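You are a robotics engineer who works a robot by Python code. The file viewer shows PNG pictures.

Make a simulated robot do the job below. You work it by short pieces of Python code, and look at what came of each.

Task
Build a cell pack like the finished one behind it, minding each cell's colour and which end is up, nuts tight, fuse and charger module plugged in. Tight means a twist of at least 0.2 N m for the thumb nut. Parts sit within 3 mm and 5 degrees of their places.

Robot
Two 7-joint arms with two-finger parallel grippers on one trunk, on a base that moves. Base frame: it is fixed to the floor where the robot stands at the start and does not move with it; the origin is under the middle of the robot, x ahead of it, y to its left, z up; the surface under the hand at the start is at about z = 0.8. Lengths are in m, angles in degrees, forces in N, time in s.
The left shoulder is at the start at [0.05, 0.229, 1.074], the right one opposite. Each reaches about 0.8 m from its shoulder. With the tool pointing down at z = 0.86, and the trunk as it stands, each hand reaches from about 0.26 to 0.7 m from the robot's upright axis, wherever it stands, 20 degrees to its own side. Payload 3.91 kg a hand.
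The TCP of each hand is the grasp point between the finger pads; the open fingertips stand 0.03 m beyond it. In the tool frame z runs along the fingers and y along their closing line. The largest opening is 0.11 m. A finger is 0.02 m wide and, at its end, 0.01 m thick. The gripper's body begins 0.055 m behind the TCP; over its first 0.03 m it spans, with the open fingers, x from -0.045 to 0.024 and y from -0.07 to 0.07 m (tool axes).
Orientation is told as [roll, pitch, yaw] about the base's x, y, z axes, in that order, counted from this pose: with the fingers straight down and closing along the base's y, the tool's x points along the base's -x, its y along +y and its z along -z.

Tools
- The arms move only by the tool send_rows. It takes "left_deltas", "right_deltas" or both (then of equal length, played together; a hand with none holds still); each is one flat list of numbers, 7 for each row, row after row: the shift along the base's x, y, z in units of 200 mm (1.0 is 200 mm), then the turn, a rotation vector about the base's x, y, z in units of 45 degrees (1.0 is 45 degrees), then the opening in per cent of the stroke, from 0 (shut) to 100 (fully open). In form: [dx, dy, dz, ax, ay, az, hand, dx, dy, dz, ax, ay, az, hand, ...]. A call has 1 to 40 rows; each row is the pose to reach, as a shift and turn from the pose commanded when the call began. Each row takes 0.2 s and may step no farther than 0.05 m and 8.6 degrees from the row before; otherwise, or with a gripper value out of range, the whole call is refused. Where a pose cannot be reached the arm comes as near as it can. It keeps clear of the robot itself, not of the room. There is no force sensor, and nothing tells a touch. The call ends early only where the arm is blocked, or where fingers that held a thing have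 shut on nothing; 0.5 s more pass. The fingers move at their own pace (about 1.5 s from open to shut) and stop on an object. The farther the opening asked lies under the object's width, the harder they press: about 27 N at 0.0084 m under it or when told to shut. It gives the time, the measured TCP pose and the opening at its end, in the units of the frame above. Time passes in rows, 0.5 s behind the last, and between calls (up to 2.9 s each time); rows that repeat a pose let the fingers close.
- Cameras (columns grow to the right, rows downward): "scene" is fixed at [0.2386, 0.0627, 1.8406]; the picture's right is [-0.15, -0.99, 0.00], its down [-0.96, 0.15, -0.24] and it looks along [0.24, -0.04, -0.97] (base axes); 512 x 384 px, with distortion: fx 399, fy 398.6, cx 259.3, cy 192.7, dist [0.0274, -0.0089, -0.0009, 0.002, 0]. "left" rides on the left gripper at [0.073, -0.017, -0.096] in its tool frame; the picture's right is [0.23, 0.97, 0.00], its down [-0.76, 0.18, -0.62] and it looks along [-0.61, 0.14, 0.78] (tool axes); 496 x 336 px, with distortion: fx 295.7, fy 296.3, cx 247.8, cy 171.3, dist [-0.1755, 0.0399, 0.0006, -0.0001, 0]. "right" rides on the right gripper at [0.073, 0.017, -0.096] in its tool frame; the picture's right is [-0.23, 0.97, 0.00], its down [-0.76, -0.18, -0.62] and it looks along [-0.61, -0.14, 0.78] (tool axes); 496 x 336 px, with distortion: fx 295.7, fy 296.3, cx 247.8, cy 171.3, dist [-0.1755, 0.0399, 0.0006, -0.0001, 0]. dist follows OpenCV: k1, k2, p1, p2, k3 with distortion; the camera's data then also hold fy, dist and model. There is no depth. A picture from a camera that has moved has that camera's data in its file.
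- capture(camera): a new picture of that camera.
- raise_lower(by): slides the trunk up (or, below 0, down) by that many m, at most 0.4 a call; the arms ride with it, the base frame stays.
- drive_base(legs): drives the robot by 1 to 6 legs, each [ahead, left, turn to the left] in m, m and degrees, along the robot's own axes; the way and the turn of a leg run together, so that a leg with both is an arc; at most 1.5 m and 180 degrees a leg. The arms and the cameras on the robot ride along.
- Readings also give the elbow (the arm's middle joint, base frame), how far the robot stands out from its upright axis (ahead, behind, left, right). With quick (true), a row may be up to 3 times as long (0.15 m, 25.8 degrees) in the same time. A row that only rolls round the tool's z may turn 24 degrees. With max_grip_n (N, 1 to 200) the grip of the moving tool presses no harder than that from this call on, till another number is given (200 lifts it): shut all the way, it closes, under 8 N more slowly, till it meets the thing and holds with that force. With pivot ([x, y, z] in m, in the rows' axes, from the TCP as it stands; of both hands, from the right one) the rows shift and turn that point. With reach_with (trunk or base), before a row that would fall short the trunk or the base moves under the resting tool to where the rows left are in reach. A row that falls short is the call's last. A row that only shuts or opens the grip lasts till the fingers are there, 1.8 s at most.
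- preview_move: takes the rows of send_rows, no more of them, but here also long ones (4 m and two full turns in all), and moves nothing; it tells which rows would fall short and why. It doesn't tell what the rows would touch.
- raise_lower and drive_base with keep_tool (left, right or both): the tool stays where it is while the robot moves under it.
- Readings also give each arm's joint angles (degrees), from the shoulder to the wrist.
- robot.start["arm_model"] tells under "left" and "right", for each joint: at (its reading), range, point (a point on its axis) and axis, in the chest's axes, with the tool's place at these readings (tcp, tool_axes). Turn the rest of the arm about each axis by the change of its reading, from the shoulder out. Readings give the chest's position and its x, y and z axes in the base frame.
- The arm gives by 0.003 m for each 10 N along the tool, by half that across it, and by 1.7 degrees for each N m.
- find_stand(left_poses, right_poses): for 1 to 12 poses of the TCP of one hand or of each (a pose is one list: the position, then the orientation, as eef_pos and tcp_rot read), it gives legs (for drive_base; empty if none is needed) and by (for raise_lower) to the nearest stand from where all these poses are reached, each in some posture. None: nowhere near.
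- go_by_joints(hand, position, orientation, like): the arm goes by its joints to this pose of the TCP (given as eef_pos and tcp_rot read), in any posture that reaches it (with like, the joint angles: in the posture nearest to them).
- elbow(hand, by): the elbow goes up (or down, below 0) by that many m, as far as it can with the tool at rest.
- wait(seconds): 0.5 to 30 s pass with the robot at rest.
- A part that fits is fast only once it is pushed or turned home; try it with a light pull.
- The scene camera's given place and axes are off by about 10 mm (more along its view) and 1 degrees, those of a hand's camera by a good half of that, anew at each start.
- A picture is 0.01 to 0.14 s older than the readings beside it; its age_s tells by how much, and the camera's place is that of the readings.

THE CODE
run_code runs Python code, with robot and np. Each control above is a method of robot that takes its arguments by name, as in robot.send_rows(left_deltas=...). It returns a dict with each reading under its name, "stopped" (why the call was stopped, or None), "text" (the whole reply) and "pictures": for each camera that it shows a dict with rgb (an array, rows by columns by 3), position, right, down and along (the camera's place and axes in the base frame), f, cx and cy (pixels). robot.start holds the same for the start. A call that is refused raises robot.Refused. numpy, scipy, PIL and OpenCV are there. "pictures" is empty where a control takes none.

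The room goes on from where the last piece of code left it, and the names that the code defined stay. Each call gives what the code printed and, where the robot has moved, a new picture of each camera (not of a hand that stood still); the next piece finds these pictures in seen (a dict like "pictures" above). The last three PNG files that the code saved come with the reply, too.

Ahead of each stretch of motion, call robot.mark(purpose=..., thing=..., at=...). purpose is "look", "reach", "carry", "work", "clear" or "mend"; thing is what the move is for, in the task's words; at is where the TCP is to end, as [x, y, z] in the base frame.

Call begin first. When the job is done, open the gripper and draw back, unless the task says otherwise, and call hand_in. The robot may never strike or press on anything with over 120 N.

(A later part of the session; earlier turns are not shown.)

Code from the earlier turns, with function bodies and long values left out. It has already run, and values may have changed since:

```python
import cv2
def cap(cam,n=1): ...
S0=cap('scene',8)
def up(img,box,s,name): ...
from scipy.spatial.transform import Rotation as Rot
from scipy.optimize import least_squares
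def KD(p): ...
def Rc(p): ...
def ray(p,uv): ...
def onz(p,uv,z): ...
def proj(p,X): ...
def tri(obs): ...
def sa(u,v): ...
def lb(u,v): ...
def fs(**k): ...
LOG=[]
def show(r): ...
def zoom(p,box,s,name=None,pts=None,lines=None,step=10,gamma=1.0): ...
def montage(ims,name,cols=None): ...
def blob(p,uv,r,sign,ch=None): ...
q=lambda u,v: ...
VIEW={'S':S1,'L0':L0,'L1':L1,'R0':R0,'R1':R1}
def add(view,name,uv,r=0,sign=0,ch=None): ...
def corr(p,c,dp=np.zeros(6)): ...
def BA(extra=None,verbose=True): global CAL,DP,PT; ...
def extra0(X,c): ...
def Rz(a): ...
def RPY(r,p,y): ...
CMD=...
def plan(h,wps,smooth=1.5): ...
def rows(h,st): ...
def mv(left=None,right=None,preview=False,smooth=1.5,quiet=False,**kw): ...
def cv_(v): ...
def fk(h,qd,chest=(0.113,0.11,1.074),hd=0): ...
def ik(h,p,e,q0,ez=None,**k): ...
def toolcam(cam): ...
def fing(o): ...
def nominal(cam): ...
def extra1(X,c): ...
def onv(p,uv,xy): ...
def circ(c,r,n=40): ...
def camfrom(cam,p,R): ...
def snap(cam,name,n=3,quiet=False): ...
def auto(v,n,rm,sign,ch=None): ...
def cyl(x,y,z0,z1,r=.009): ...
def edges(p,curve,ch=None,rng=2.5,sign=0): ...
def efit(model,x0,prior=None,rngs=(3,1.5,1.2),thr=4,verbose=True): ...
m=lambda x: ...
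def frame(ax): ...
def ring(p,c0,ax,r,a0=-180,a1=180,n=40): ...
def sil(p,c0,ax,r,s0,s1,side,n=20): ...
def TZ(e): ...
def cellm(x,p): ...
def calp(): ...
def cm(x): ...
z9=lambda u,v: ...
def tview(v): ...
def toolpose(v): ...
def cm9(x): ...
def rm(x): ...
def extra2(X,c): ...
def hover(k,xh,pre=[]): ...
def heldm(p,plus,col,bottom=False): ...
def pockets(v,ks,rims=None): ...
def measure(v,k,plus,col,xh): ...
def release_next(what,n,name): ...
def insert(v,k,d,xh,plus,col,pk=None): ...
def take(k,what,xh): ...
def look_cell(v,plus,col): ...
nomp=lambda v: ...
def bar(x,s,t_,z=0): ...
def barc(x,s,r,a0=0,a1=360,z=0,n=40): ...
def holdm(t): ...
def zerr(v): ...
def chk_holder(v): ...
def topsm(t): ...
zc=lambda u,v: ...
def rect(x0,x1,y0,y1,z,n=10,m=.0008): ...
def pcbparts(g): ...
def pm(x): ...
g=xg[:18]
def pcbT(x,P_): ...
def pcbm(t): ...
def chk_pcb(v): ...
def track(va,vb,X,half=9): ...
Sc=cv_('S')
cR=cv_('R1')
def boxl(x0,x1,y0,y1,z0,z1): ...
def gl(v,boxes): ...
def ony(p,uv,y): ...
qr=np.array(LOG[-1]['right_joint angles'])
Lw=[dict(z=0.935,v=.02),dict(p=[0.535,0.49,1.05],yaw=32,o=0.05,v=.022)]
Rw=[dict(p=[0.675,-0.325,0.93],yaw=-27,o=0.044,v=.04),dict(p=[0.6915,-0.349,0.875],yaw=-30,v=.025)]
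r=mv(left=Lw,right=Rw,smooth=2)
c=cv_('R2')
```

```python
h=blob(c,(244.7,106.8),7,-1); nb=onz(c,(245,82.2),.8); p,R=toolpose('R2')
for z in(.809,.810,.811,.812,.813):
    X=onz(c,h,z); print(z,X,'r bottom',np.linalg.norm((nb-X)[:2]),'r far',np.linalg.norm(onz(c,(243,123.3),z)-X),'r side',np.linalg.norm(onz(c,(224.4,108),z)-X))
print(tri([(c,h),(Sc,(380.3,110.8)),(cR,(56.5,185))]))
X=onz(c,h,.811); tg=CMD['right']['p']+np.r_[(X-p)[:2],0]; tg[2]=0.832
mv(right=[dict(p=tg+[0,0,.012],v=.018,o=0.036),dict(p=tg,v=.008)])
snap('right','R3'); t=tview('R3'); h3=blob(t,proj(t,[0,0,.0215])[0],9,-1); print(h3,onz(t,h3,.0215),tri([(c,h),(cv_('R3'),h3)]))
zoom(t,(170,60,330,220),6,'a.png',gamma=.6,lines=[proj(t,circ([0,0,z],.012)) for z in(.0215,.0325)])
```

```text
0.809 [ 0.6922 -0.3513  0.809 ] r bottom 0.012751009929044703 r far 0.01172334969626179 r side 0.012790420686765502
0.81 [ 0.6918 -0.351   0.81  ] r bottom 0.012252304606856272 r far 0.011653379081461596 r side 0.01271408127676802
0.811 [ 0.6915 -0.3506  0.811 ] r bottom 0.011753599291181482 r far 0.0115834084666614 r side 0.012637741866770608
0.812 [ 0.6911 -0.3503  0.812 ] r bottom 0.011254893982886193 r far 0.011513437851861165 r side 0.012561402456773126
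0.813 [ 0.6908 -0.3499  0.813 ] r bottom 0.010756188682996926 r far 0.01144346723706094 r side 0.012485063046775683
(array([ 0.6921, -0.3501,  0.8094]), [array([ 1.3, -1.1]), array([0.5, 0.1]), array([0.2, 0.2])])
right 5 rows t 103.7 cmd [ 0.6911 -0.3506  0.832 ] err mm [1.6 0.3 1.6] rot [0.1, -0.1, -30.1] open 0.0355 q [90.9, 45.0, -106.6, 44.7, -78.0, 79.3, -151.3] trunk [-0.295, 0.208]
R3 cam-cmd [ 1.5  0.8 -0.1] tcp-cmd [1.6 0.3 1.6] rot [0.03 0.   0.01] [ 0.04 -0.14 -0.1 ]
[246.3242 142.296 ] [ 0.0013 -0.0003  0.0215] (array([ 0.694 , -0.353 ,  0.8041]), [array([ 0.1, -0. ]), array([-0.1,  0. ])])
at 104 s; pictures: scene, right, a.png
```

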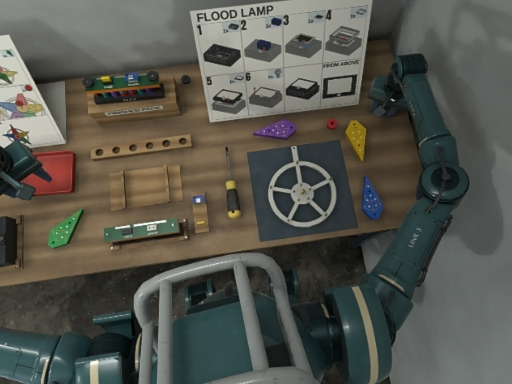

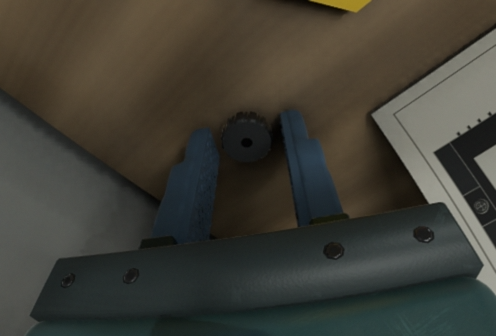

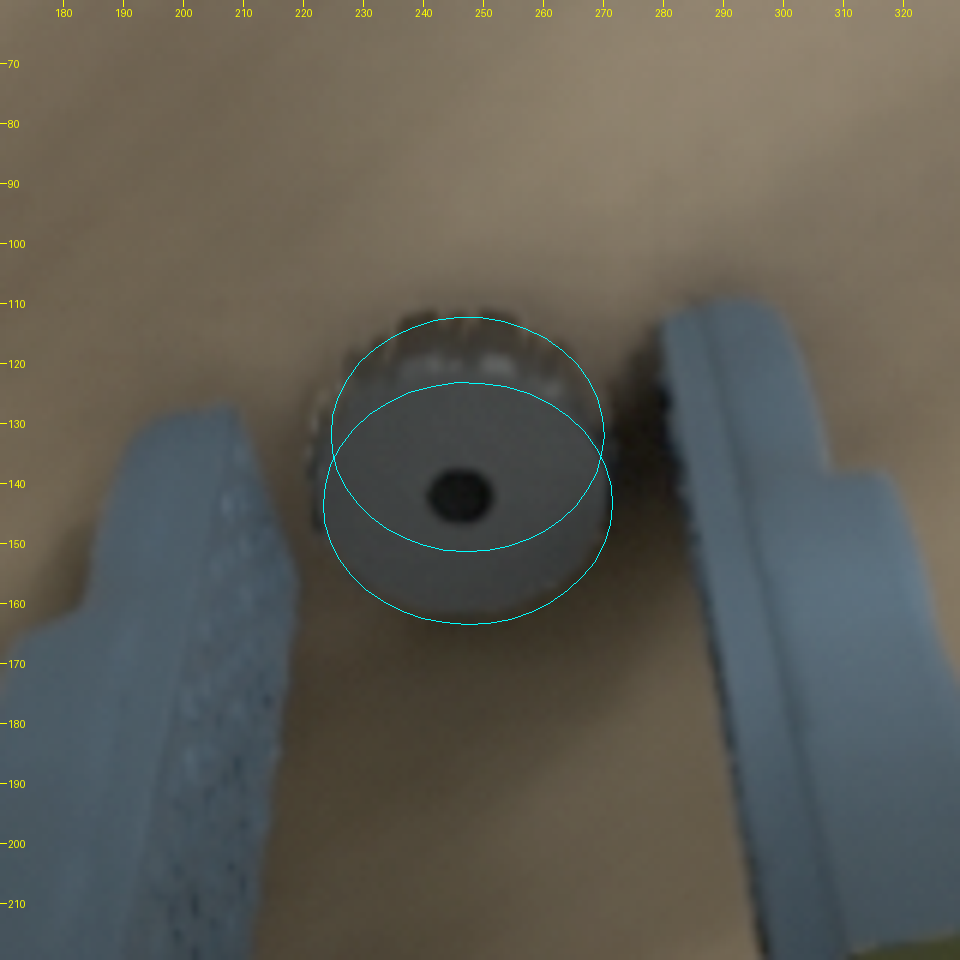

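```python
r=mv(right=[dict(o=0.0)],smooth=0.5); snap('right','R4',quiet=True); assert 0.02<r['right_opening']<0.027
t=tview('R4'); h4=blob(t,h3,9,-1); print(h4,onz(t,h4,.0225))
Rw=[dict(z=0.86,v=.018),dict(p=[0.66,-0.28,0.925],yaw=-22,v=.035),dict(p=[0.455,0.205,0.945],yaw=76,v=.04),dict(p=[0.4405,0.2385,0.936],yaw=82,v=.022),dict(z=0.924,v=.012)]
r=mv(right=Rw,preview=True,smooth=2); assert 'every row' in r['text']
robot.mark(purpose='carry',thing='thumb nut, onto the right stud',at=[0.441,0.239,0.915])
r=mv(right=Rw,smooth=2); print(r['text'])
snap('right','R5',4); c=cv_('R5'); t=tview('R5'); h5=blob(t,h4,9,-1); print(h5,onz(t,h5,.0225))
PW=np.array([0.4411,0.3172,0.8753])
def pcbW(x,P_): return np.array(x[:3])+np.atleast_2d(P_)@Rot.from_euler('zyx',x[3:6]).as_matrix().T
xw0=np.r_[PW,-.0025,0,0]
zoom(c,(120,30,380,260),4,'a.png',gamma=.6,lines=[proj(c,pcbW(xw0,l)) for k,L in pcbparts(g).items() for l in L])
```

```text
right 1 rows t 104.5 cmd [ 0.6911 -0.3506  0.832 ] err mm [1.6 0.4 1.6] rot [0.1, -0.1, -30.1] open 0.0244 q [90.9, 45.0, -106.6, 44.7, -78.0, 79.3, -151.3] trunk [-0.295, 0.208]
[246.886  142.3474] [ 0.0006 -0.0002  0.0225]
23 every row is in reach
right 23 rows t 109.5 cmd [0.4405 0.2385 0.924 ] err mm [ 0.8 -0.6  0.5] rot [0.2, 0.1, 81.9] open 0.0244 q [103.5, -7.4, -94.9, 91.3, -76.5, 83.4, -164.5] trunk [-0.295, 0.208]
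t: 109.5
left_eef_pos: [0.534, 0.4903, 1.047]
left_tcp_rot: [-0.1, 0.0, 32.0]
left_opening: 0.049
left_joint angles: [129.6, 67.0, -110.2, 97.4, -72.9, 104.5, -118.2]
left_elbow: [0.2723, 0.6168, 1.1598]
right_eef_pos: [0.4413, 0.2379, 0.9245]
right_tcp_rot: [0.2, 0.1, 81.9]
right_opening: 0.0244
right_joint angles: [103.5, -7.4, -94.9, 91.3, -76.5, 83.4, -164.5]
right_elbow: [0.4616, -0.0606, 1.1408]
right joints allow a turn about the tool's z of: [290.0, 0.0]
trunk travel left (down, up): [-0.295, 0.208]
robot x, y, heading: [0.108, 0.1118, -0.0]
stands out: [0.471, 0.295, 0.572, 0.295]
chest position: [0.114, 0.1105, 1.0735]
chest axes: [[1.0, 0.0015, 0.0], [-0.0015, 1.0, 0.0], [0.0, 0.0, 1.0]]
R5 cam-cmd [ 0.3  0.6 -0.5] tcp-cmd [ 0.8 -0.6  0.5] rot [-0.18  0.2   0.05] [-0.07  0.21 -0.1 ]
[246.7019 141.8529] [ 0.0009 -0.0002  0.0225]
at 110 s; pictures: scene, right, a.png
```

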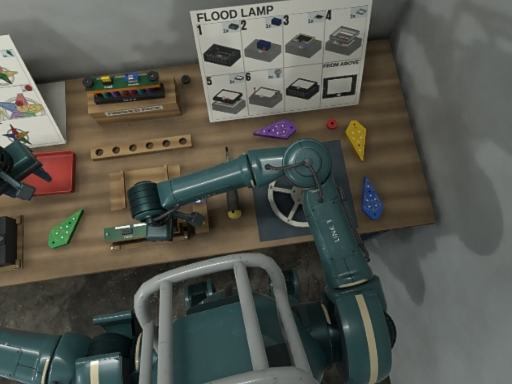

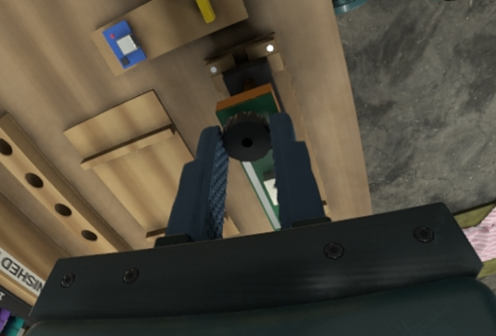

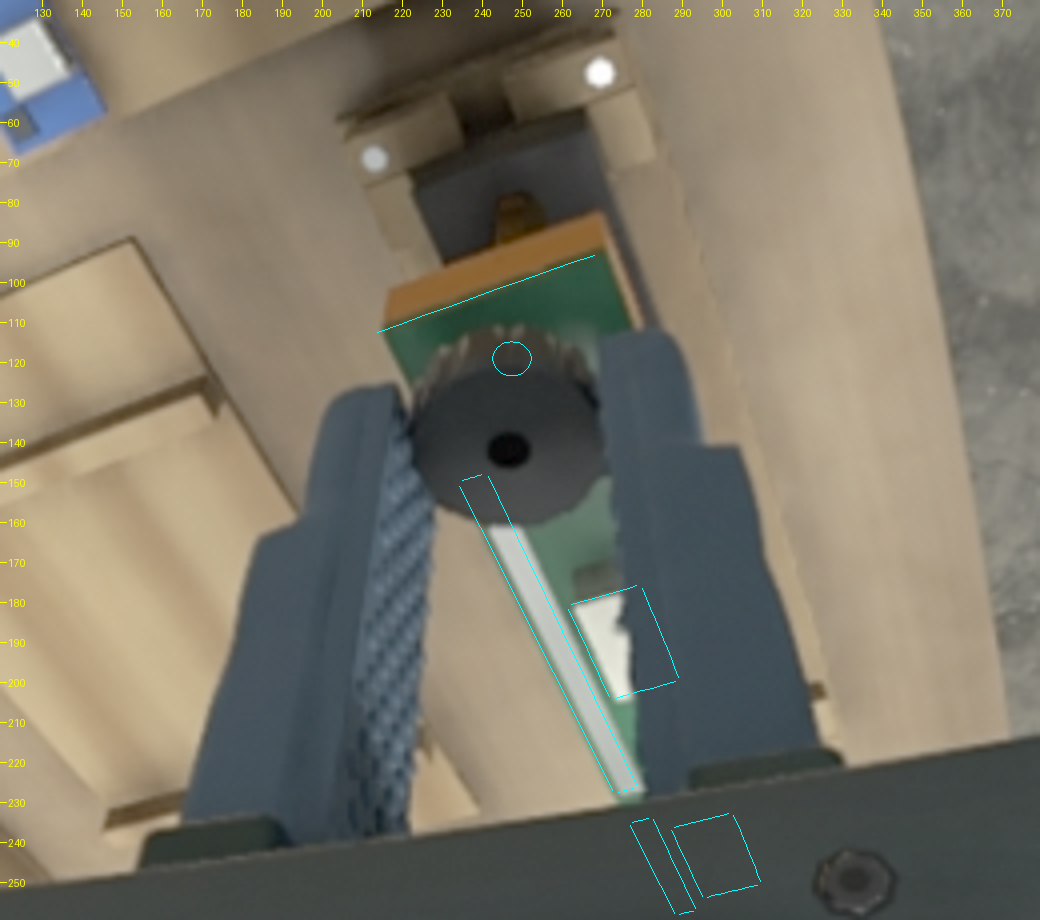

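```python
def seg(a,b,n=12): return np.linspace(a,b,n)
P_=pcbparts(g)
def vis5(x):
    L=[P_['er'][0],seg([g[0],-.045,0],[g[0],.015,0]),seg([g[1],-.045,0],[g[1],.015,0]),P_['s1'][2],P_['ch'][1],P_['ch'][0][5:],seg([.017,-.088,0],[.017,-.080,0]),seg([-.017,-.088,0],[-.017,-.075,0])]
    return [(c,proj(c,pcbW(x,l)),None,0) for l in L]
xw,e=efit(vis5,xw0+[-.0007,0,0,0,0,0],prior=[.002,.002,.001,.003,.002,.002],rngs=(2,1.2,1))
p,R=toolpose('R5'); stud=pcbW(xw,[0,-.078,0])[0]; nut=p+R@np.r_[onz(t,h5,.0225)[:2],.0325]; print('stud',stud,'nut',nut,(stud-nut)*1e3)
for v,uvs in(('L28',[(295.5,41.3),(219.8,23.3)]),('L29',[(299.5,51.5),(217.3,32)]),('R5',[(269.3,47.6),(213,69.3)])):
    cc=cv_(v); print(v,[onz(cc,blob(cc,u_,6,1,[0,0,1]),.8134) for u_ in uvs])
zoom(c,(200,70,310,240),6,'a.png',gamma=.6,lines=[a[1] for a in vis5(xw)])
zoom(c,(80,0,260,90),7,'b.png',gamma=.8)
```

```text
fit [439.43 315.77 877.5    2.51   0.98   3.03] +- [0.08 0.19 0.22 1.   1.94 1.76] n 83 mad 0.20
stud [0.4396 0.2378 0.8773] nut [0.4408 0.2375 0.8915] [ -1.1475   0.2727 -14.2352]
L28 [array([0.4188, 0.2225, 0.8134]), array([0.4634, 0.2226, 0.8134])]
L29 [array([0.4193, 0.2226, 0.8134]), array([0.464 , 0.2226, 0.8134])]
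R5 [array([0.4175, 0.2228, 0.8134]), array([0.4612, 0.2227, 0.8134])]
at 110 s; pictures: a.png, b.png
```

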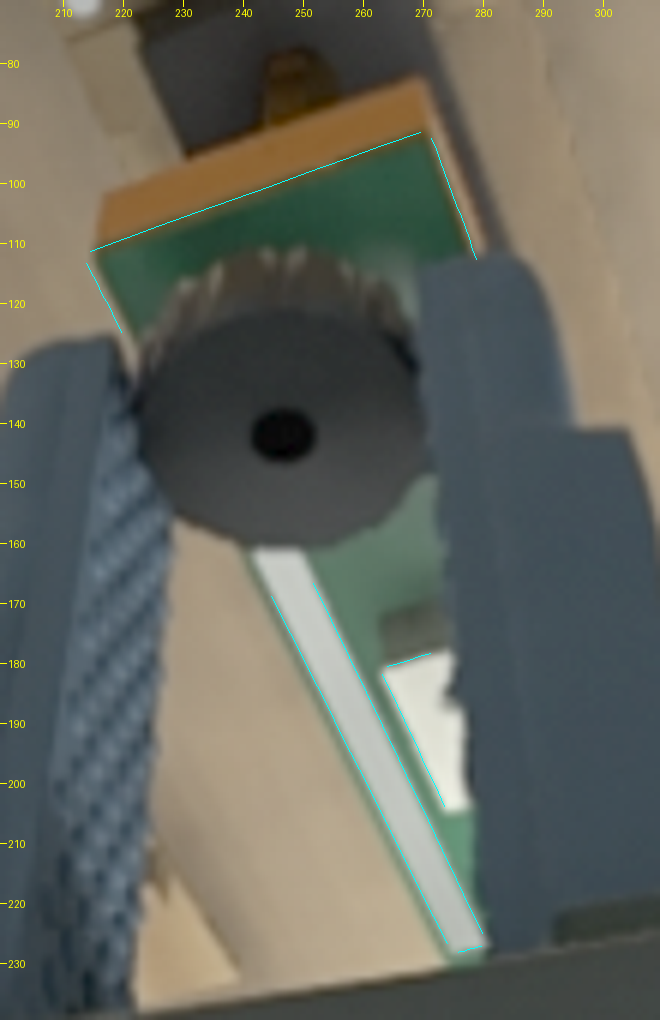

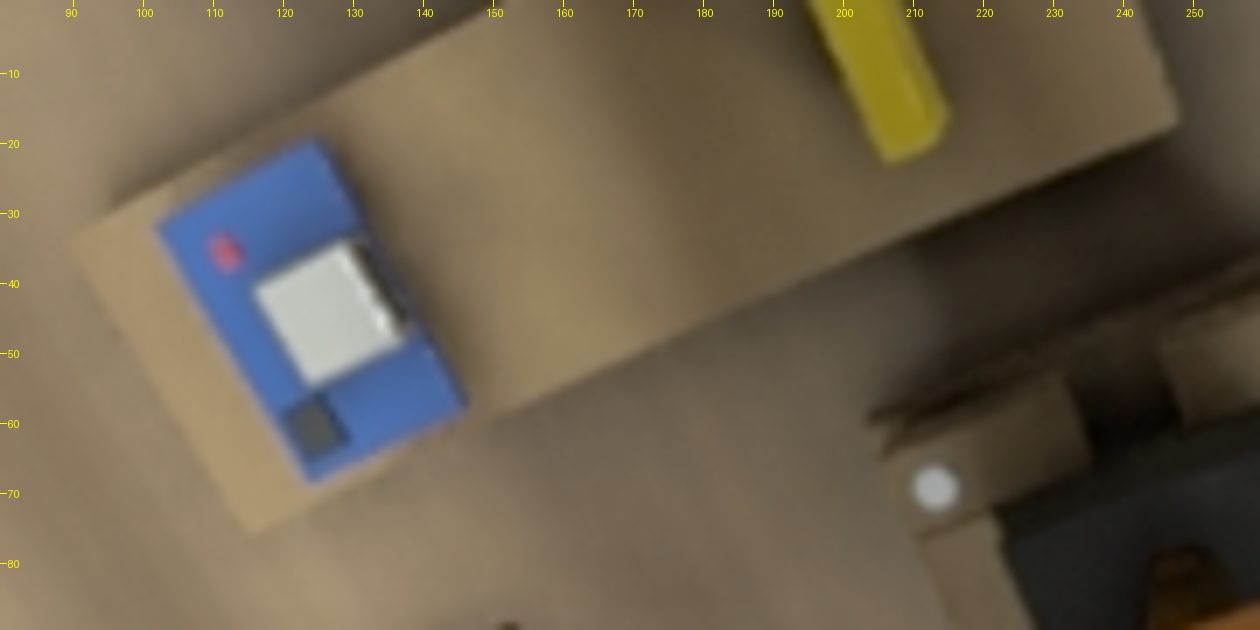

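```python
def vis5(x):
    L=[P_['er'][0]-[0,0,.0016],seg([g[0],-.045,0],[g[0],.015,0]),seg([g[1],-.045,0],[g[1],.015,0]),P_['s1'][2],P_['ch'][1],P_['ch'][0][5:],P_['ch'][2][:3],seg([.017,-.088,0],[.017,-.080,0]),seg([-.017,-.088,-.0016],[-.017,-.075,-.0016])]
    return [(c,proj(c,pcbW(x,l)),None,0) for l in L]
for pz in(.0002,.001):
    xw,e=efit(vis5,xw0+[-.0012,0,0,.002,0,0],prior=[.002,.002,pz,.003,.002,.002],rngs=(2,1.2,1))
    stud=pcbW(xw,[0,-.078,0])[0]; print('stud',stud,(stud-nut)*1e3)
zoom(c,(205,70,285,130),12,'a.png',gamma=.6,lines=[a[1] for a in vis5(xw)]+[(proj(c,pcbW(xw,l)),(255,255,0)) for l in [P_['er'][0]-[0,0,.0136],P_['er'][0],P_['er'][0]-[0,0,.0525]]])
```

```text
fit [440.01 317.26 875.49  -1.17   0.82   4.01] +- [0.07 0.12 0.17 0.97 1.93 1.85] n 86 mad 0.19
stud [0.4399 0.2393 0.8752] [ -0.855    1.7656 -16.3247]
fit [439.65 316.72 876.66   1.93   0.99   3.44] +- [0.08 0.16 0.19 0.97 1.93 1.68] n 86 mad 0.17
stud [0.4398 0.2387 0.8764] [ -0.9726   1.2164 -15.1042]
at 110 s; pictures: a.png
```

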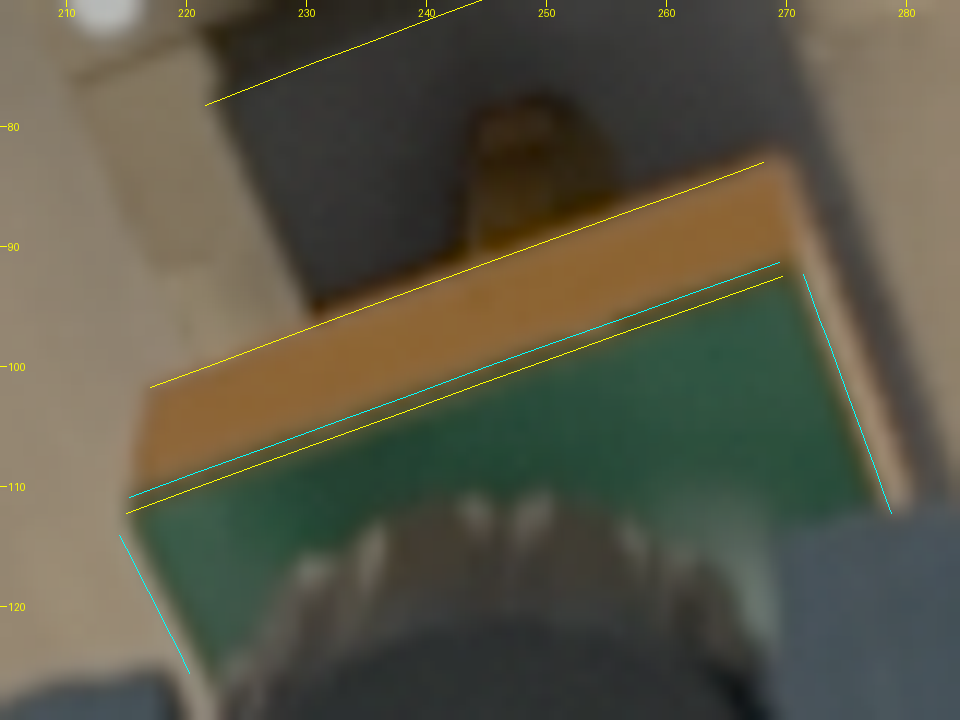

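```python
def fkz(h,r=None):
    r=r or LOG[-1]; return fk(h,np.array(r[h+'_joint angles']))[0]
print('fk-cmd before',(fkz('right')-CMD['right']['p'])*1e3)
mv(right=[dict(d=[-0.001,0.0015,-0.002],n=1),dict(d=[0,0,-0.0062],v=0.003)],smooth=1)
print('fk-cmd',(fkz('right')-CMD['right']['p'])*1e3)
def chk_nutR(v,fit=True):
    global c
    snap('right',v,3); c=cv_(v); t=tview(v); h=blob(t,h5,9,-1); print('hole',h,onz(t,h,.0225))
    L=[]
    if fit:
        xw,e=efit(vis5,xw0+[-.0012,0,0.0005,.002,0,0],prior=[.002,.002,.001,.003,.002,.002],rngs=(2.5,1.2,1)); L=[a[1] for a in vis5(xw)]
        p,R=toolpose(v); print('pcb hole in tool',(R.T@(pcbW(xw,[0,-.078,0])[0]-p))*1e3)
    zoom(c,(180,50,330,200),6,'a.png',gamma=.6,lines=L)
chk_nutR('R6')
```

```text
fk-cmd before [-0.0319 -0.0719 -1.4193]
right 5 rows t 110.9 cmd [0.4395 0.24   0.9158] err mm [ 2.   1.7 -0.1] rot [0.2, 0.0, 81.9] open 0.0244 q [102.8, -7.8, -95.5, 91.2, -77.2, 82.7, -164.2] trunk [-0.295, 0.208]
fk-cmd [ 0.2215  0.5711 -0.3063]
R6 cam-cmd [-0.8  0.4 -0. ] tcp-cmd [ 2.   1.7 -0.1] rot [-0.16  0.1  -0.01] [ 0.03  0.2  -0.1 ]
hole [246.7116 141.9804] [ 0.0008 -0.0002  0.0225]
fit [440.24 317.86 873.85  -4.56   1.26   0.4 ] +- [0.12 0.18 0.37 1.16 1.94 1.92] n 84 mad 0.23
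pcb hole in tool [ 0.6907 -0.2154 41.9361]
at 111 s; pictures: scene, right, a.png
```

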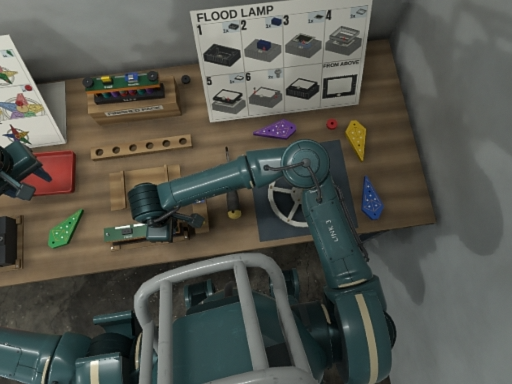

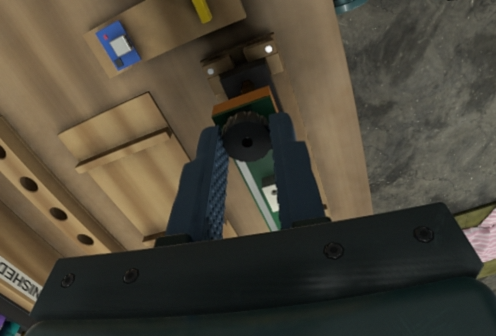

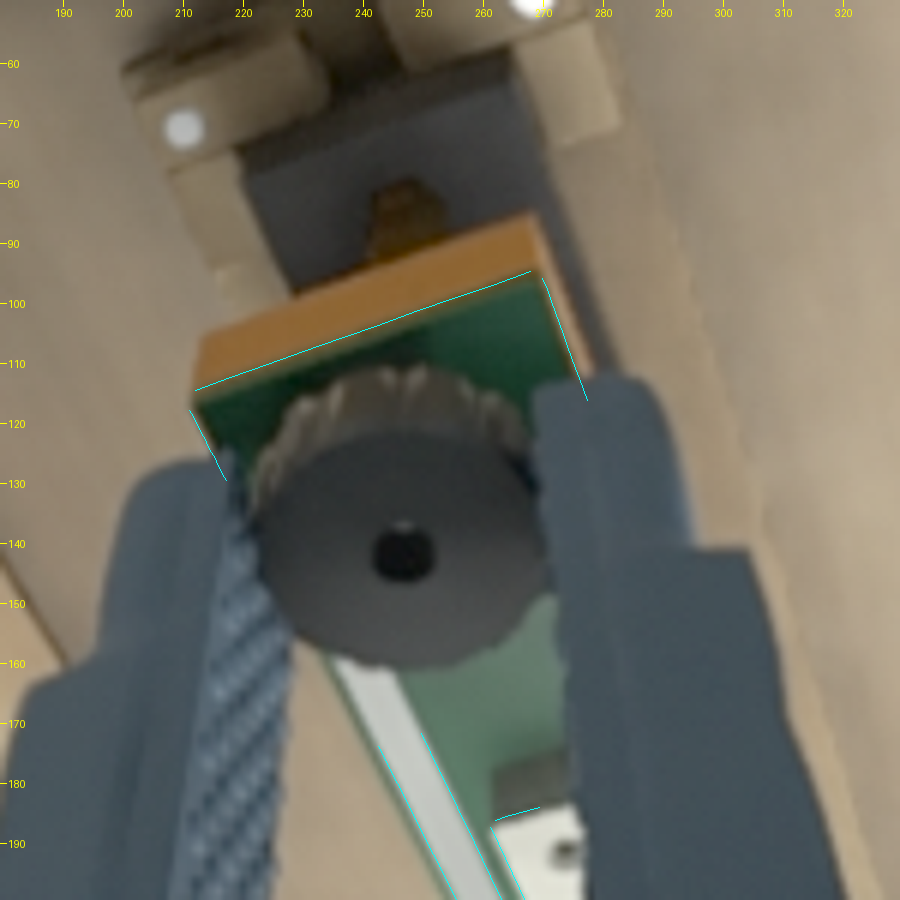

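```python
def gmask(cam):
    m=np.full((336,496),255,np.uint8)
    poly=[(0,250),(140,232),(180,115),(215,100),(305,100),(345,205),(496,190),(496,336),(0,336)] if cam=='R' else [(0,200),(130,215),(175,100),(300,110),(350,245),(496,265),(496,336),(0,336)]
    cv2.fillPoly(m,[np.array(poly,np.int32)],0); return m
def hit(c,uv):
    X=onz(c,uv,.8753)
    if abs(X[0]-.441)<.019 and abs(X[1]-.317)<.091: return X
    for z in(.86,.845,.83):
        X=onz(c,uv,z)
        if abs(X[0]-.441)<.02 and abs(X[1]-.317)<.092: return None
    X=onz(c,uv,.808); return X if X[0]>.375 and X[0]<.72 and -.3<X[1]<.7 else None
def relpose(va,vb):
    A,B=cv_(va),cv_(vb); ga,gb=[p['f32'].mean(2) for p in(A,B)]
    def nrm(a): a=np.log(a+8).astype(np.float32); return np.clip(128+260*(a-cv2.GaussianBlur(a,(0,0),4)),0,255).astype(np.uint8)
    ga,gb=nrm(ga),nrm(gb)
    pts=cv2.goodFeaturesToTrack(ga,200,0.03,6,mask=gmask(va[0]),blockSize=5)[:,0]
    XS=[(u,hit(A,u)) for u in pts]; XS=[a for a in XS if a[1] is not None]; u0=np.array([a[0] for a in XS],np.float32); X=np.array([a[1] for a in XS])
    u1,ok,_=cv2.calcOpticalFlowPyrLK(ga,gb,u0,proj(B,X).astype(np.float32),winSize=(11,11),maxLevel=1,flags=cv2.OPTFLOW_USE_INITIAL_FLOW)
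    ok=ok[:,0]>0; pa,Ra=toolpose(va); pb,Rb=toolpose(vb); t=toolcam(va[0])
    f=lambda x:(proj(t,(X[ok]-pa-x[:3])@(Rot.from_rotvec(x[3:]).as_matrix()@Ra))-u1[ok]).ravel()
    s=least_squares(f,np.r_[pb-pa,Rot.from_matrix(Rb@Ra.T).as_rotvec()],loss='cauchy',f_scale=.2,x_scale=1e-3)
    print(va,'->',vb,'moved mm',(s.x[:3]*1e3).round(2),'deg',np.degrees(s.x[3:]).round(2),'cmd',((VIEW[vb]['cmd']['p']-VIEW[va]['cmd']['p'])*1e3).round(2),VIEW[vb]['cmd']['e']-VIEW[va]['cmd']['e'],'n',ok.sum(),'mad %.2f'%np.median(np.abs(s.fun))); return s.x
relpose('R5','R6')
mv(right=[dict(d=[0,0,-0.002],v=0.003)],smooth=1); print('fk-cmd',(fkz('right')-CMD['right']['p'])*1e3)
chk_nutR('R7'); relpose('R6','R7')
```

```text
R5 -> R6 moved mm [-0.68  1.63 -7.39] deg [ 0.12  0.09 -0.02] cmd [-1.   1.5 -8.2] [0. 0. 0.] n 62 mad 0.16
right 2 rows t 111.6 cmd [0.4395 0.24   0.9138] err mm [1.2 0.3 2.1] rot [0.2, 0.1, 81.9] open 0.0244 q [102.7, -7.8, -95.7, 91.3, -77.3, 82.6, -164.2] trunk [-0.295, 0.208]
fk-cmd [0.0351 0.0684 0.011 ]
R7 cam-cmd [0.5 0.9 0.7] tcp-cmd [1.2 0.3 2.1] rot [-0.19  0.17  0.04] [-0.07  0.21 -0.1 ]
hole [246.777  141.8417] [ 0.0009 -0.0001  0.0225]
fit [439.96 316.99 875.99   2.14   1.04   1.  ] +- [0.09 0.17 0.24 1.12 1.93 1.94] n 67 mad 0.13
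pcb hole in tool [ 1.2582 -0.3992 38.7301]
R6 -> R7 moved mm [ 0.1  -0.14 -1.32] deg [ 0.01  0.06 -0.02] cmd [ 0.  0. -2.] [0. 0. 0.] n 60 mad 0.09
at 112 s; pictures: scene, a.png
```

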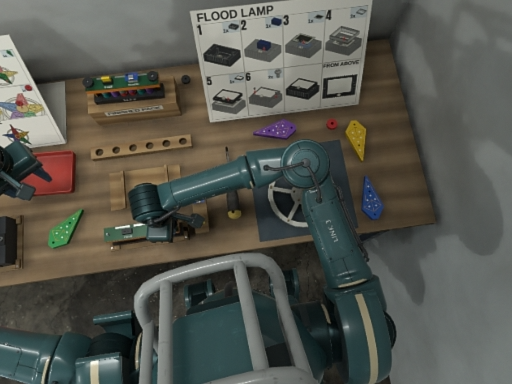

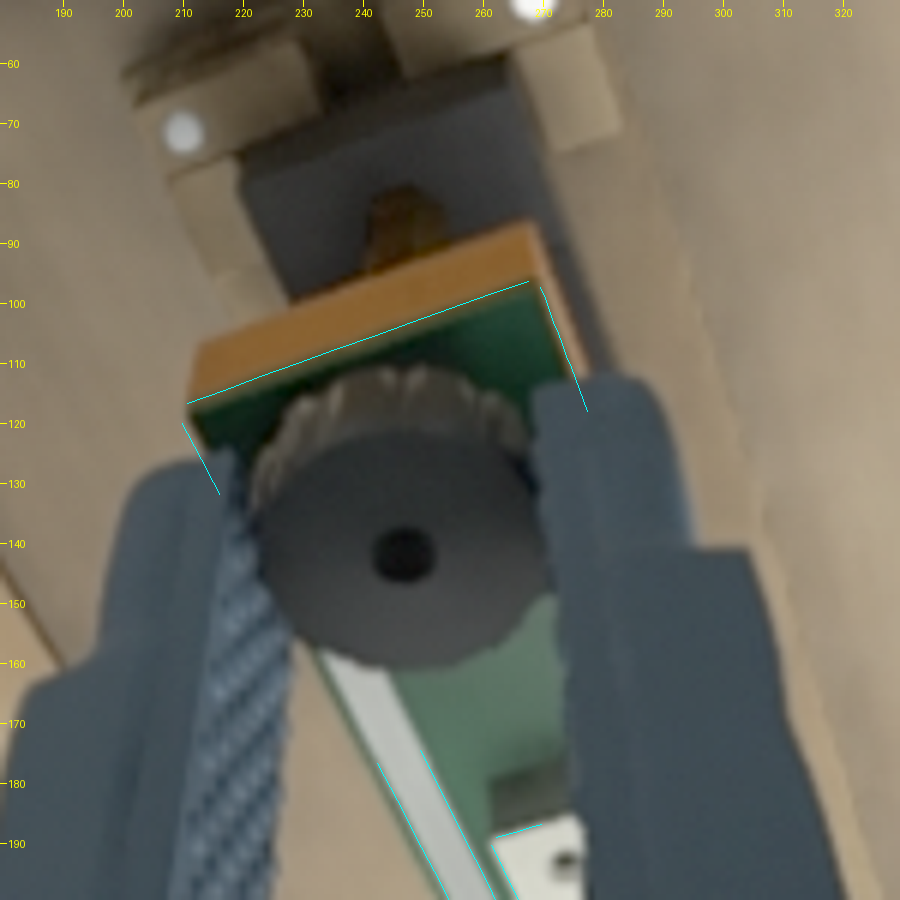

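```python
robot.mark(purpose='work',thing='thumb nut on the right stud',at=[0.4405,0.24,0.909])
mv(right=[dict(d=[0,0,-0.0015],v=0.003)],smooth=1); print('fk-cmd',(fkz('right')-CMD['right']['p'])*1e3)
chk_nutR('R8'); relpose('R7','R8')
```

```text
right 2 rows t 112.2 cmd [0.4395 0.24   0.9123] err mm [ 1.3 -0.2  0.9] rot [0.2, 0.0, 81.9] open 0.0244 q [102.6, -7.8, -95.8, 91.4, -77.5, 82.4, -164.1] trunk [-0.295, 0.208]
fk-cmd [-0.0494  0.3111  0.3684]
R8 cam-cmd [ 0.2 -0.5  1.5] tcp-cmd [ 1.3 -0.2  0.9] rot [-0.15  0.09 -0.02] [ 0.03  0.2  -0.1 ]
hole [246.8024 142.05  ] [ 0.0008 -0.0002  0.0225]
fit [440.12 316.79 875.76   1.06   0.99   1.26] +- [0.1  0.17 0.24 1.14 1.93 1.92] n 65 mad 0.18
pcb hole in tool [ 0.9042 -0.4608 37.3476]
R7 -> R8 moved mm [-0.08 -0.33 -1.41] deg [-0.01 -0.01  0.02] cmd [ 0.   0.  -1.5] [0. 0. 0.] n 64 mad 0.12
at 112 s; pictures: scene, a.png
```

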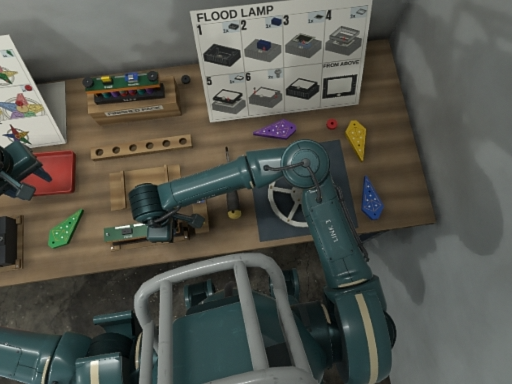

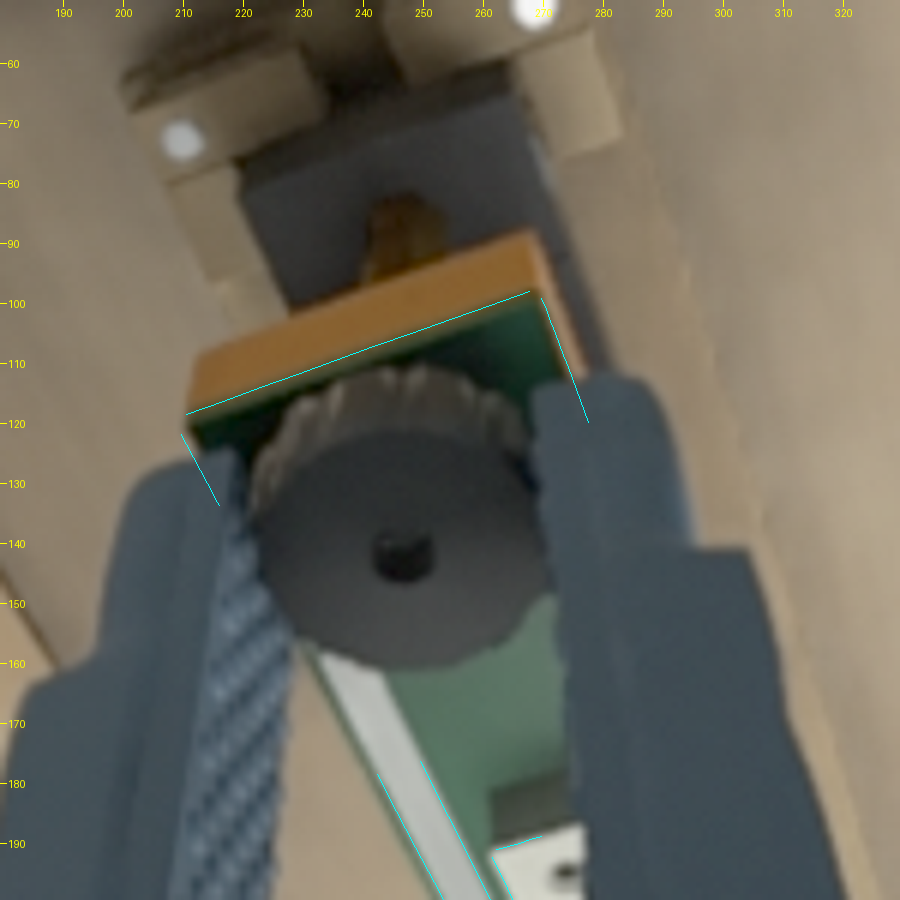

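```python
mv(right=[dict(d=[0,0,-0.0038],v=0.003)],smooth=1); print('fk-cmd',(fkz('right')-CMD['right']['p'])*1e3)
chk_nutR('R9'); relpose('R8','R9')
```

```text
right 3 rows t 112.9 cmd [0.4395 0.24   0.9085] err mm [ 1.3 -0.2  4.6] rot [0.2, 0.0, 81.9] open 0.0244 q [102.5, -7.8, -95.8, 91.4, -77.6, 82.4, -164.1] trunk [-0.295, 0.208]
fk-cmd [-0.0056  0.3552  3.685 ]
R9 cam-cmd [ 0.2 -0.5  5.2] tcp-cmd [ 1.3 -0.2  4.6] rot [-0.09  0.05 -0.04] [ 0.03  0.2  -0.1 ]
hole [246.9412 141.9265] [ 0.0008 -0.0001  0.0225]
fit [440.07 316.72 874.32   1.56   1.17   1.18] +- [0.1  0.18 0.24 1.18 1.94 1.95] n 64 mad 0.17
pcb hole in tool [ 0.9864 -0.4493 37.2049]
R8 -> R9 moved mm [-0.06  0.03 -0.11] deg [ 0.04 -0.06 -0.02] cmd [ 0.   0.  -3.8] [0. 0. 0.] n 65 mad 0.05
at 113 s; pictures: scene, a.png
```

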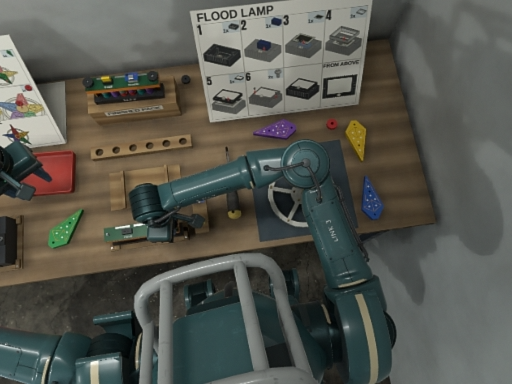

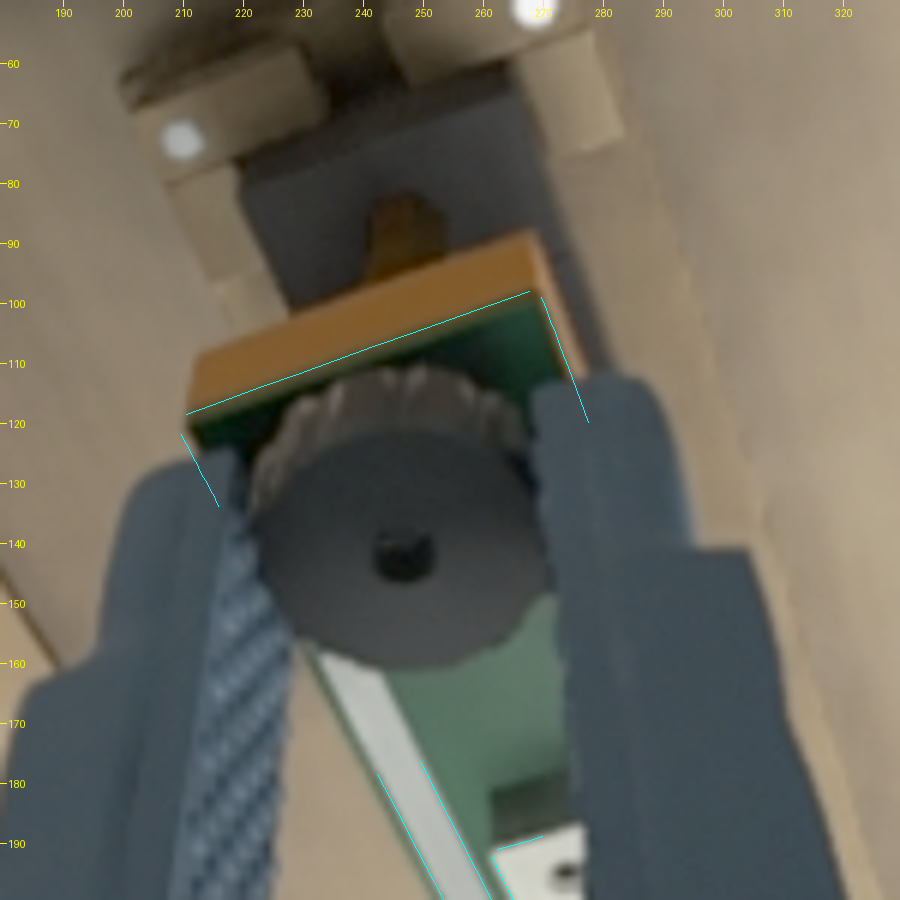

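```python
def spin(h,C,off,y1,z0,z1,o,w=22,first=None):
    y0=CMD[h]['e'][2]; n=int(np.ceil(abs(y1-y0)/w))+1; st=[]
    wts=np.ones(n); wts[0]=wts[-1]=.5; fr=np.cumsum(wts)/wts.sum()
    for f in fr:
        y=y0+(y1-y0)*f; a=np.radians(y); st.append([C[0]+off*np.cos(a),C[1]+off*np.sin(a),z0+(z1-z0)*f,0,0,y,o])
    return np.array(st)
a=np.radians(82); CR=CMD['right']['p'][:2]-0.0006*np.array([np.cos(a),np.sin(a)])
st=spin('right',CR,0.0006,-200,0.9105,0.9100,0)
mv(right=st,preview=True)
try: r=mv(right=st)
except robot.Refused as ex: print('refused',ex); raise
print(r['text']); print('fk-cmd',(fkz('right')-CMD['right']['p'])*1e3)
chk_nutR('R10',fit=False)
```

```text
14 every row is in reach
refused row 1 steps farther than a row can; nothing moved
Traceback (most recent call last):
  File "code60", line 11, in <module>
    try: r=mv(right=st)
           ~~^^^^^^^^^^
  File "code8", line 37, in mv
    r=robot.send_rows(**a,**kw); LOG.append({k:v for k,v in r.items() if k!='pictures'})
Refused: row 1 steps farther than a row can; nothing moved
at 113 s; pictures: scene
```

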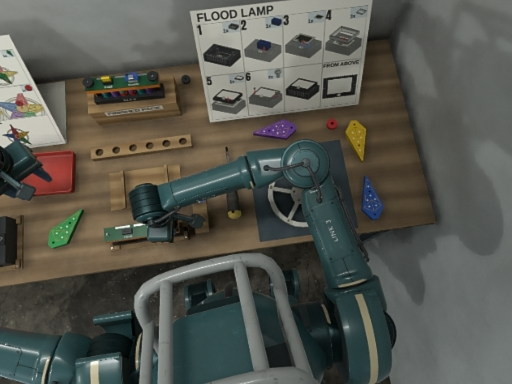

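```python
def spin(h,C,off,y1,z0,z1,o,w=22):
    y0=CMD[h]['e'][2]; sg=np.sign(y1-y0); n=max(int(np.ceil((abs(y1-y0)-16)/w)),1)
    ys=np.r_[np.linspace(y0+8*sg,y1-8*sg,n+1),y1]; st=[]
    for y in ys:
        f=(y-y0)/(y1-y0); a=np.radians(y); st.append([C[0]+off*np.cos(a),C[1]+off*np.sin(a),z0+(z1-z0)*f,0,0,y,o])
    return np.array(st)
def dospin(h,st,**k):
    try: return mv(**{h:st},**k)
    except robot.Refused as ex:
        print('refused',ex); st=st.copy(); st[:-1,:3]=st[:,:3].mean(0); return mv(**{h:st},**k)
r=dospin('right',spin('right',CR,0.0006,-200,0.9105,0.9100,0))
print(r['text']); print('fk-cmd',(fkz('right')-CMD['right']['p'])*1e3)
chk_nutR('R10',fit=False)
```

```text
right 15 rows t 116.3 cmd [0.4389 0.2396 0.91  ] err mm [ 0.3 -0.3  2.8] rot [0.5, -0.3, 160.1] open 0.0244 q [128.1, -15.5, -117.8, 91.5, -46.4, 58.5, 104.2] trunk [-0.295, 0.208]
t: 116.3
left_eef_pos: [0.5335, 0.4902, 1.0474]
left_tcp_rot: [-0.1, 0.0, 32.0]
left_opening: 0.049
left_joint angles: [129.6, 67.1, -110.2, 97.4, -73.0, 104.5, -118.2]
left_elbow: [0.2723, 0.6168, 1.1598]
right_eef_pos: [0.4392, 0.2393, 0.9128]
right_tcp_rot: [0.5, -0.3, 160.1]
right_opening: 0.0244
right_joint angles: [128.1, -15.5, -117.8, 91.5, -46.4, 58.5, 104.2]
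right_elbow: [0.4003, -0.0205, 1.2478]
right joints allow a turn about the tool's z of: [40.0, -290.0]
trunk travel left (down, up): [-0.295, 0.208]
robot x, y, heading: [0.108, 0.1118, -0.0]
stands out: [0.471, 0.295, 0.572, 0.295]
chest position: [0.1136, 0.11, 1.0739]
chest axes: [[1.0, 0.0015, 0.0004], [-0.0015, 1.0, 0.0006], [-0.0004, -0.0006, 1.0]]
fk-cmd [-0.3635 -0.6804  1.2396]
R10 cam-cmd [-0.5 -1.5  2.7] tcp-cmd [ 0.3 -0.3  2.8] rot [-0.24  0.33  0.2 ] [-0.37  0.45  0.1 ]
hole [246.7295 143.4141] [ 0.     -0.0004  0.0225]
at 116 s; pictures: scene, right, a.png
```

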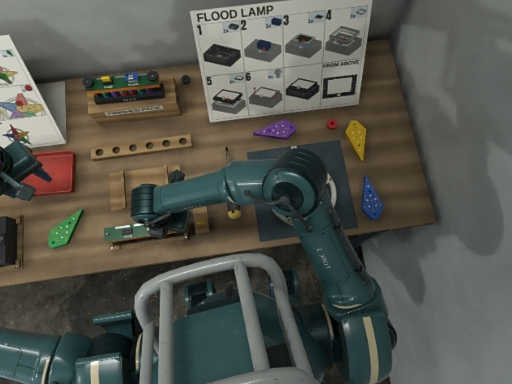

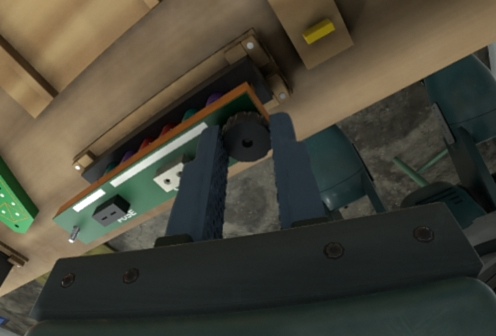

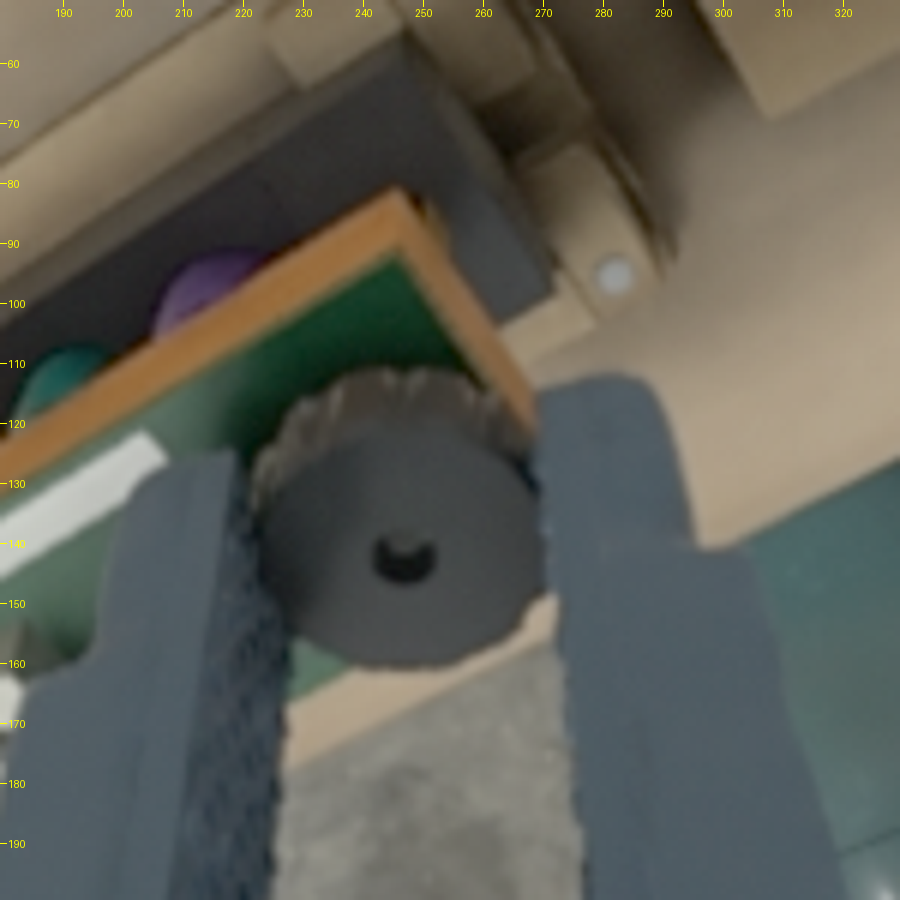

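```python
def pcbfit(v,verbose=True,x0=None):
    c=cv_(v); mk=cv2.erode(gmask(v[0]),np.ones((3,3),np.uint8)); P_=pcbparts(g); x0=xw0+([-.001,0,0,.003,0,0] if v[0]=='R' else 0) if x0 is None else x0
    L=[]
    for n in('s1','s2','ch','fu'):
        for l in P_[n]:
            l=np.linspace(l[0],l[-1],max(5,int(np.linalg.norm(l[0]-l[-1])/.002))); uv=proj(c,pcbW(x0,l))
            ok=[0<=a<495 and 0<=b<335 and mk[int(b),int(a)]>0 for a,b in uv]
            if sum(ok)>=4: L.append(l[ok])
    m=lambda x:[(c,proj(c,pcbW(x,l)),None,0) for l in L]
    x,e=efit(m,x0,prior=[.002,.002,.002,.004,.003,.003],rngs=(3,1.5,1),verbose=verbose); return x,[a[1] for a in m(x)]
def gap(v,s):
    x,L=pcbfit(v); p,R=toolpose(v); h=R.T@(pcbW(x,[0,s*.078,0])[0]-p); print('pcb hole in tool',(h*1e3).round(2)); return h
def nutdiff(va,vb):
    a,b=[VIEW[v]['f32'][108:124,228:266].mean(2) for v in(va,vb)]
    return None
gap('R10',-1)
def stroke(h,tag,C,off,yA,yB,zg,s,dz=0.0009,prev=None,**k):
    T=h[0].upper(); p=CMD[h]['p']; e=CMD[h]['e']
    mv(**{h:np.array([[*p,*e,0.033]])},quiet=True)
    if prev: snap(h,T+tag+'o',2,quiet=True); relpose(prev,T+tag+'o')
    dospin(h,spin(h,C,off,yA,zg,zg,0.033))
    r=mv(**{h:np.array([[*CMD[h]['p'],*CMD[h]['e'],0.0]])},**k); assert 0.021<r[h+'_opening']<0.027
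    snap(h,T+tag+'a',2,quiet=True)
    dospin(h,spin(h,C,off,yB,zg-.0004,zg-.0004-dz,0))
    snap(h,T+tag+'b',2,quiet=True)
    montage([zoom(VIEW[T+tag+u],(205,95,290,175),7,gamma=.55) for u in 'ab'],'a.png'); return T+tag+'b'
last=stroke('right','s2',CR,0.0003,82,-228,0.9113,-1,prev='R10'); gap(last,-1); print(LOG[-1]['right joints allow a turn about the tool\'s z of'])
```

```text
fit [439.58 317.26 874.07  -1.05   1.24   0.81] +- [0.16 0.42 0.39 1.21 2.76 2.36] n 128 mad 0.12
pcb hole in tool [ 0.72 -0.64 37.64]
R10 -> Rs2o moved mm [ 1.42  1.4  -2.06] deg [ 0.28 -0.01 -0.09] cmd [0. 0. 0.] [0. 0. 0.] n 78 mad 0.14
right 15 rows t 120.2 cmd [0.4395 0.2397 0.9113] err mm [ 0.  -0.3  0.1] rot [0.2, -0.1, 82.2] open 0.0333 q [100.2, -7.3, -94.2, 91.7, -79.9, 84.1, -163.9] trunk [-0.295, 0.208]
right 1 rows t 120.7 cmd [0.4395 0.2397 0.9113] err mm [ 0.1 -0.3  0.1] rot [0.2, -0.1, 82.2] open 0.0253 q [100.2, -7.3, -94.2, 91.7, -79.9, 84.1, -163.9] trunk [-0.295, 0.208]
right 16 rows t 124.4 cmd [0.4392 0.2396 0.91  ] err mm [ 0.6 -0.7  0.8] rot [0.1, 0.1, 132.1] open 0.0252 q [128.5, -15.7, -118.3, 91.8, -46.3, 57.7, 132.3] trunk [-0.295, 0.208]
Traceback (most recent call last):
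  File "code62", line 13, in gap
    x,L=pcbfit(v); p,R=toolpose(v); h=R.T@(pcbW(x,[0,s*.078,0])[0]-p); print('pcb hole in tool',(h*1e3).round(2)); return h
        ~~~~~~^^^
  File "code62", line 11, in pcbfit
    x,e=efit(m,x0,prior=[.002,.002,.002,.004,.003,.003],rngs=(3,1.5,1),verbose=verbose); return x,[a[1] for a in m(x)]
        ~~~~^^^^^^^^^^^^^^^^^^^^^^^^^^^^^^^^^^^^^^^^^^^^^^^^^^^^^^^^^^^^^^^^^^^^^^^^^^^
  File "code18", line 30, in efit
    s=least_squares(f,x,x_scale=1e-3,diff_step=None); x=s.x
  File "code18", line 27, in f
    r=np.concatenate([((c-e[2])*e[3]).sum(1)[e[1]>thr] for (p,c,ch,sg),e in zip(model(x),E)])/0.3
      ~~~~~~~~~~~~~~^^^^^^^^^^^^^^^^^^^^^^^^^^^^^^^^^^^^^^^^^^^^^^^^^^^^^^^^^^^^^^^^^^^^^^^^^
ValueError: need at least one array to concatenate
at 124 s; pictures: scene, right, a.png
```

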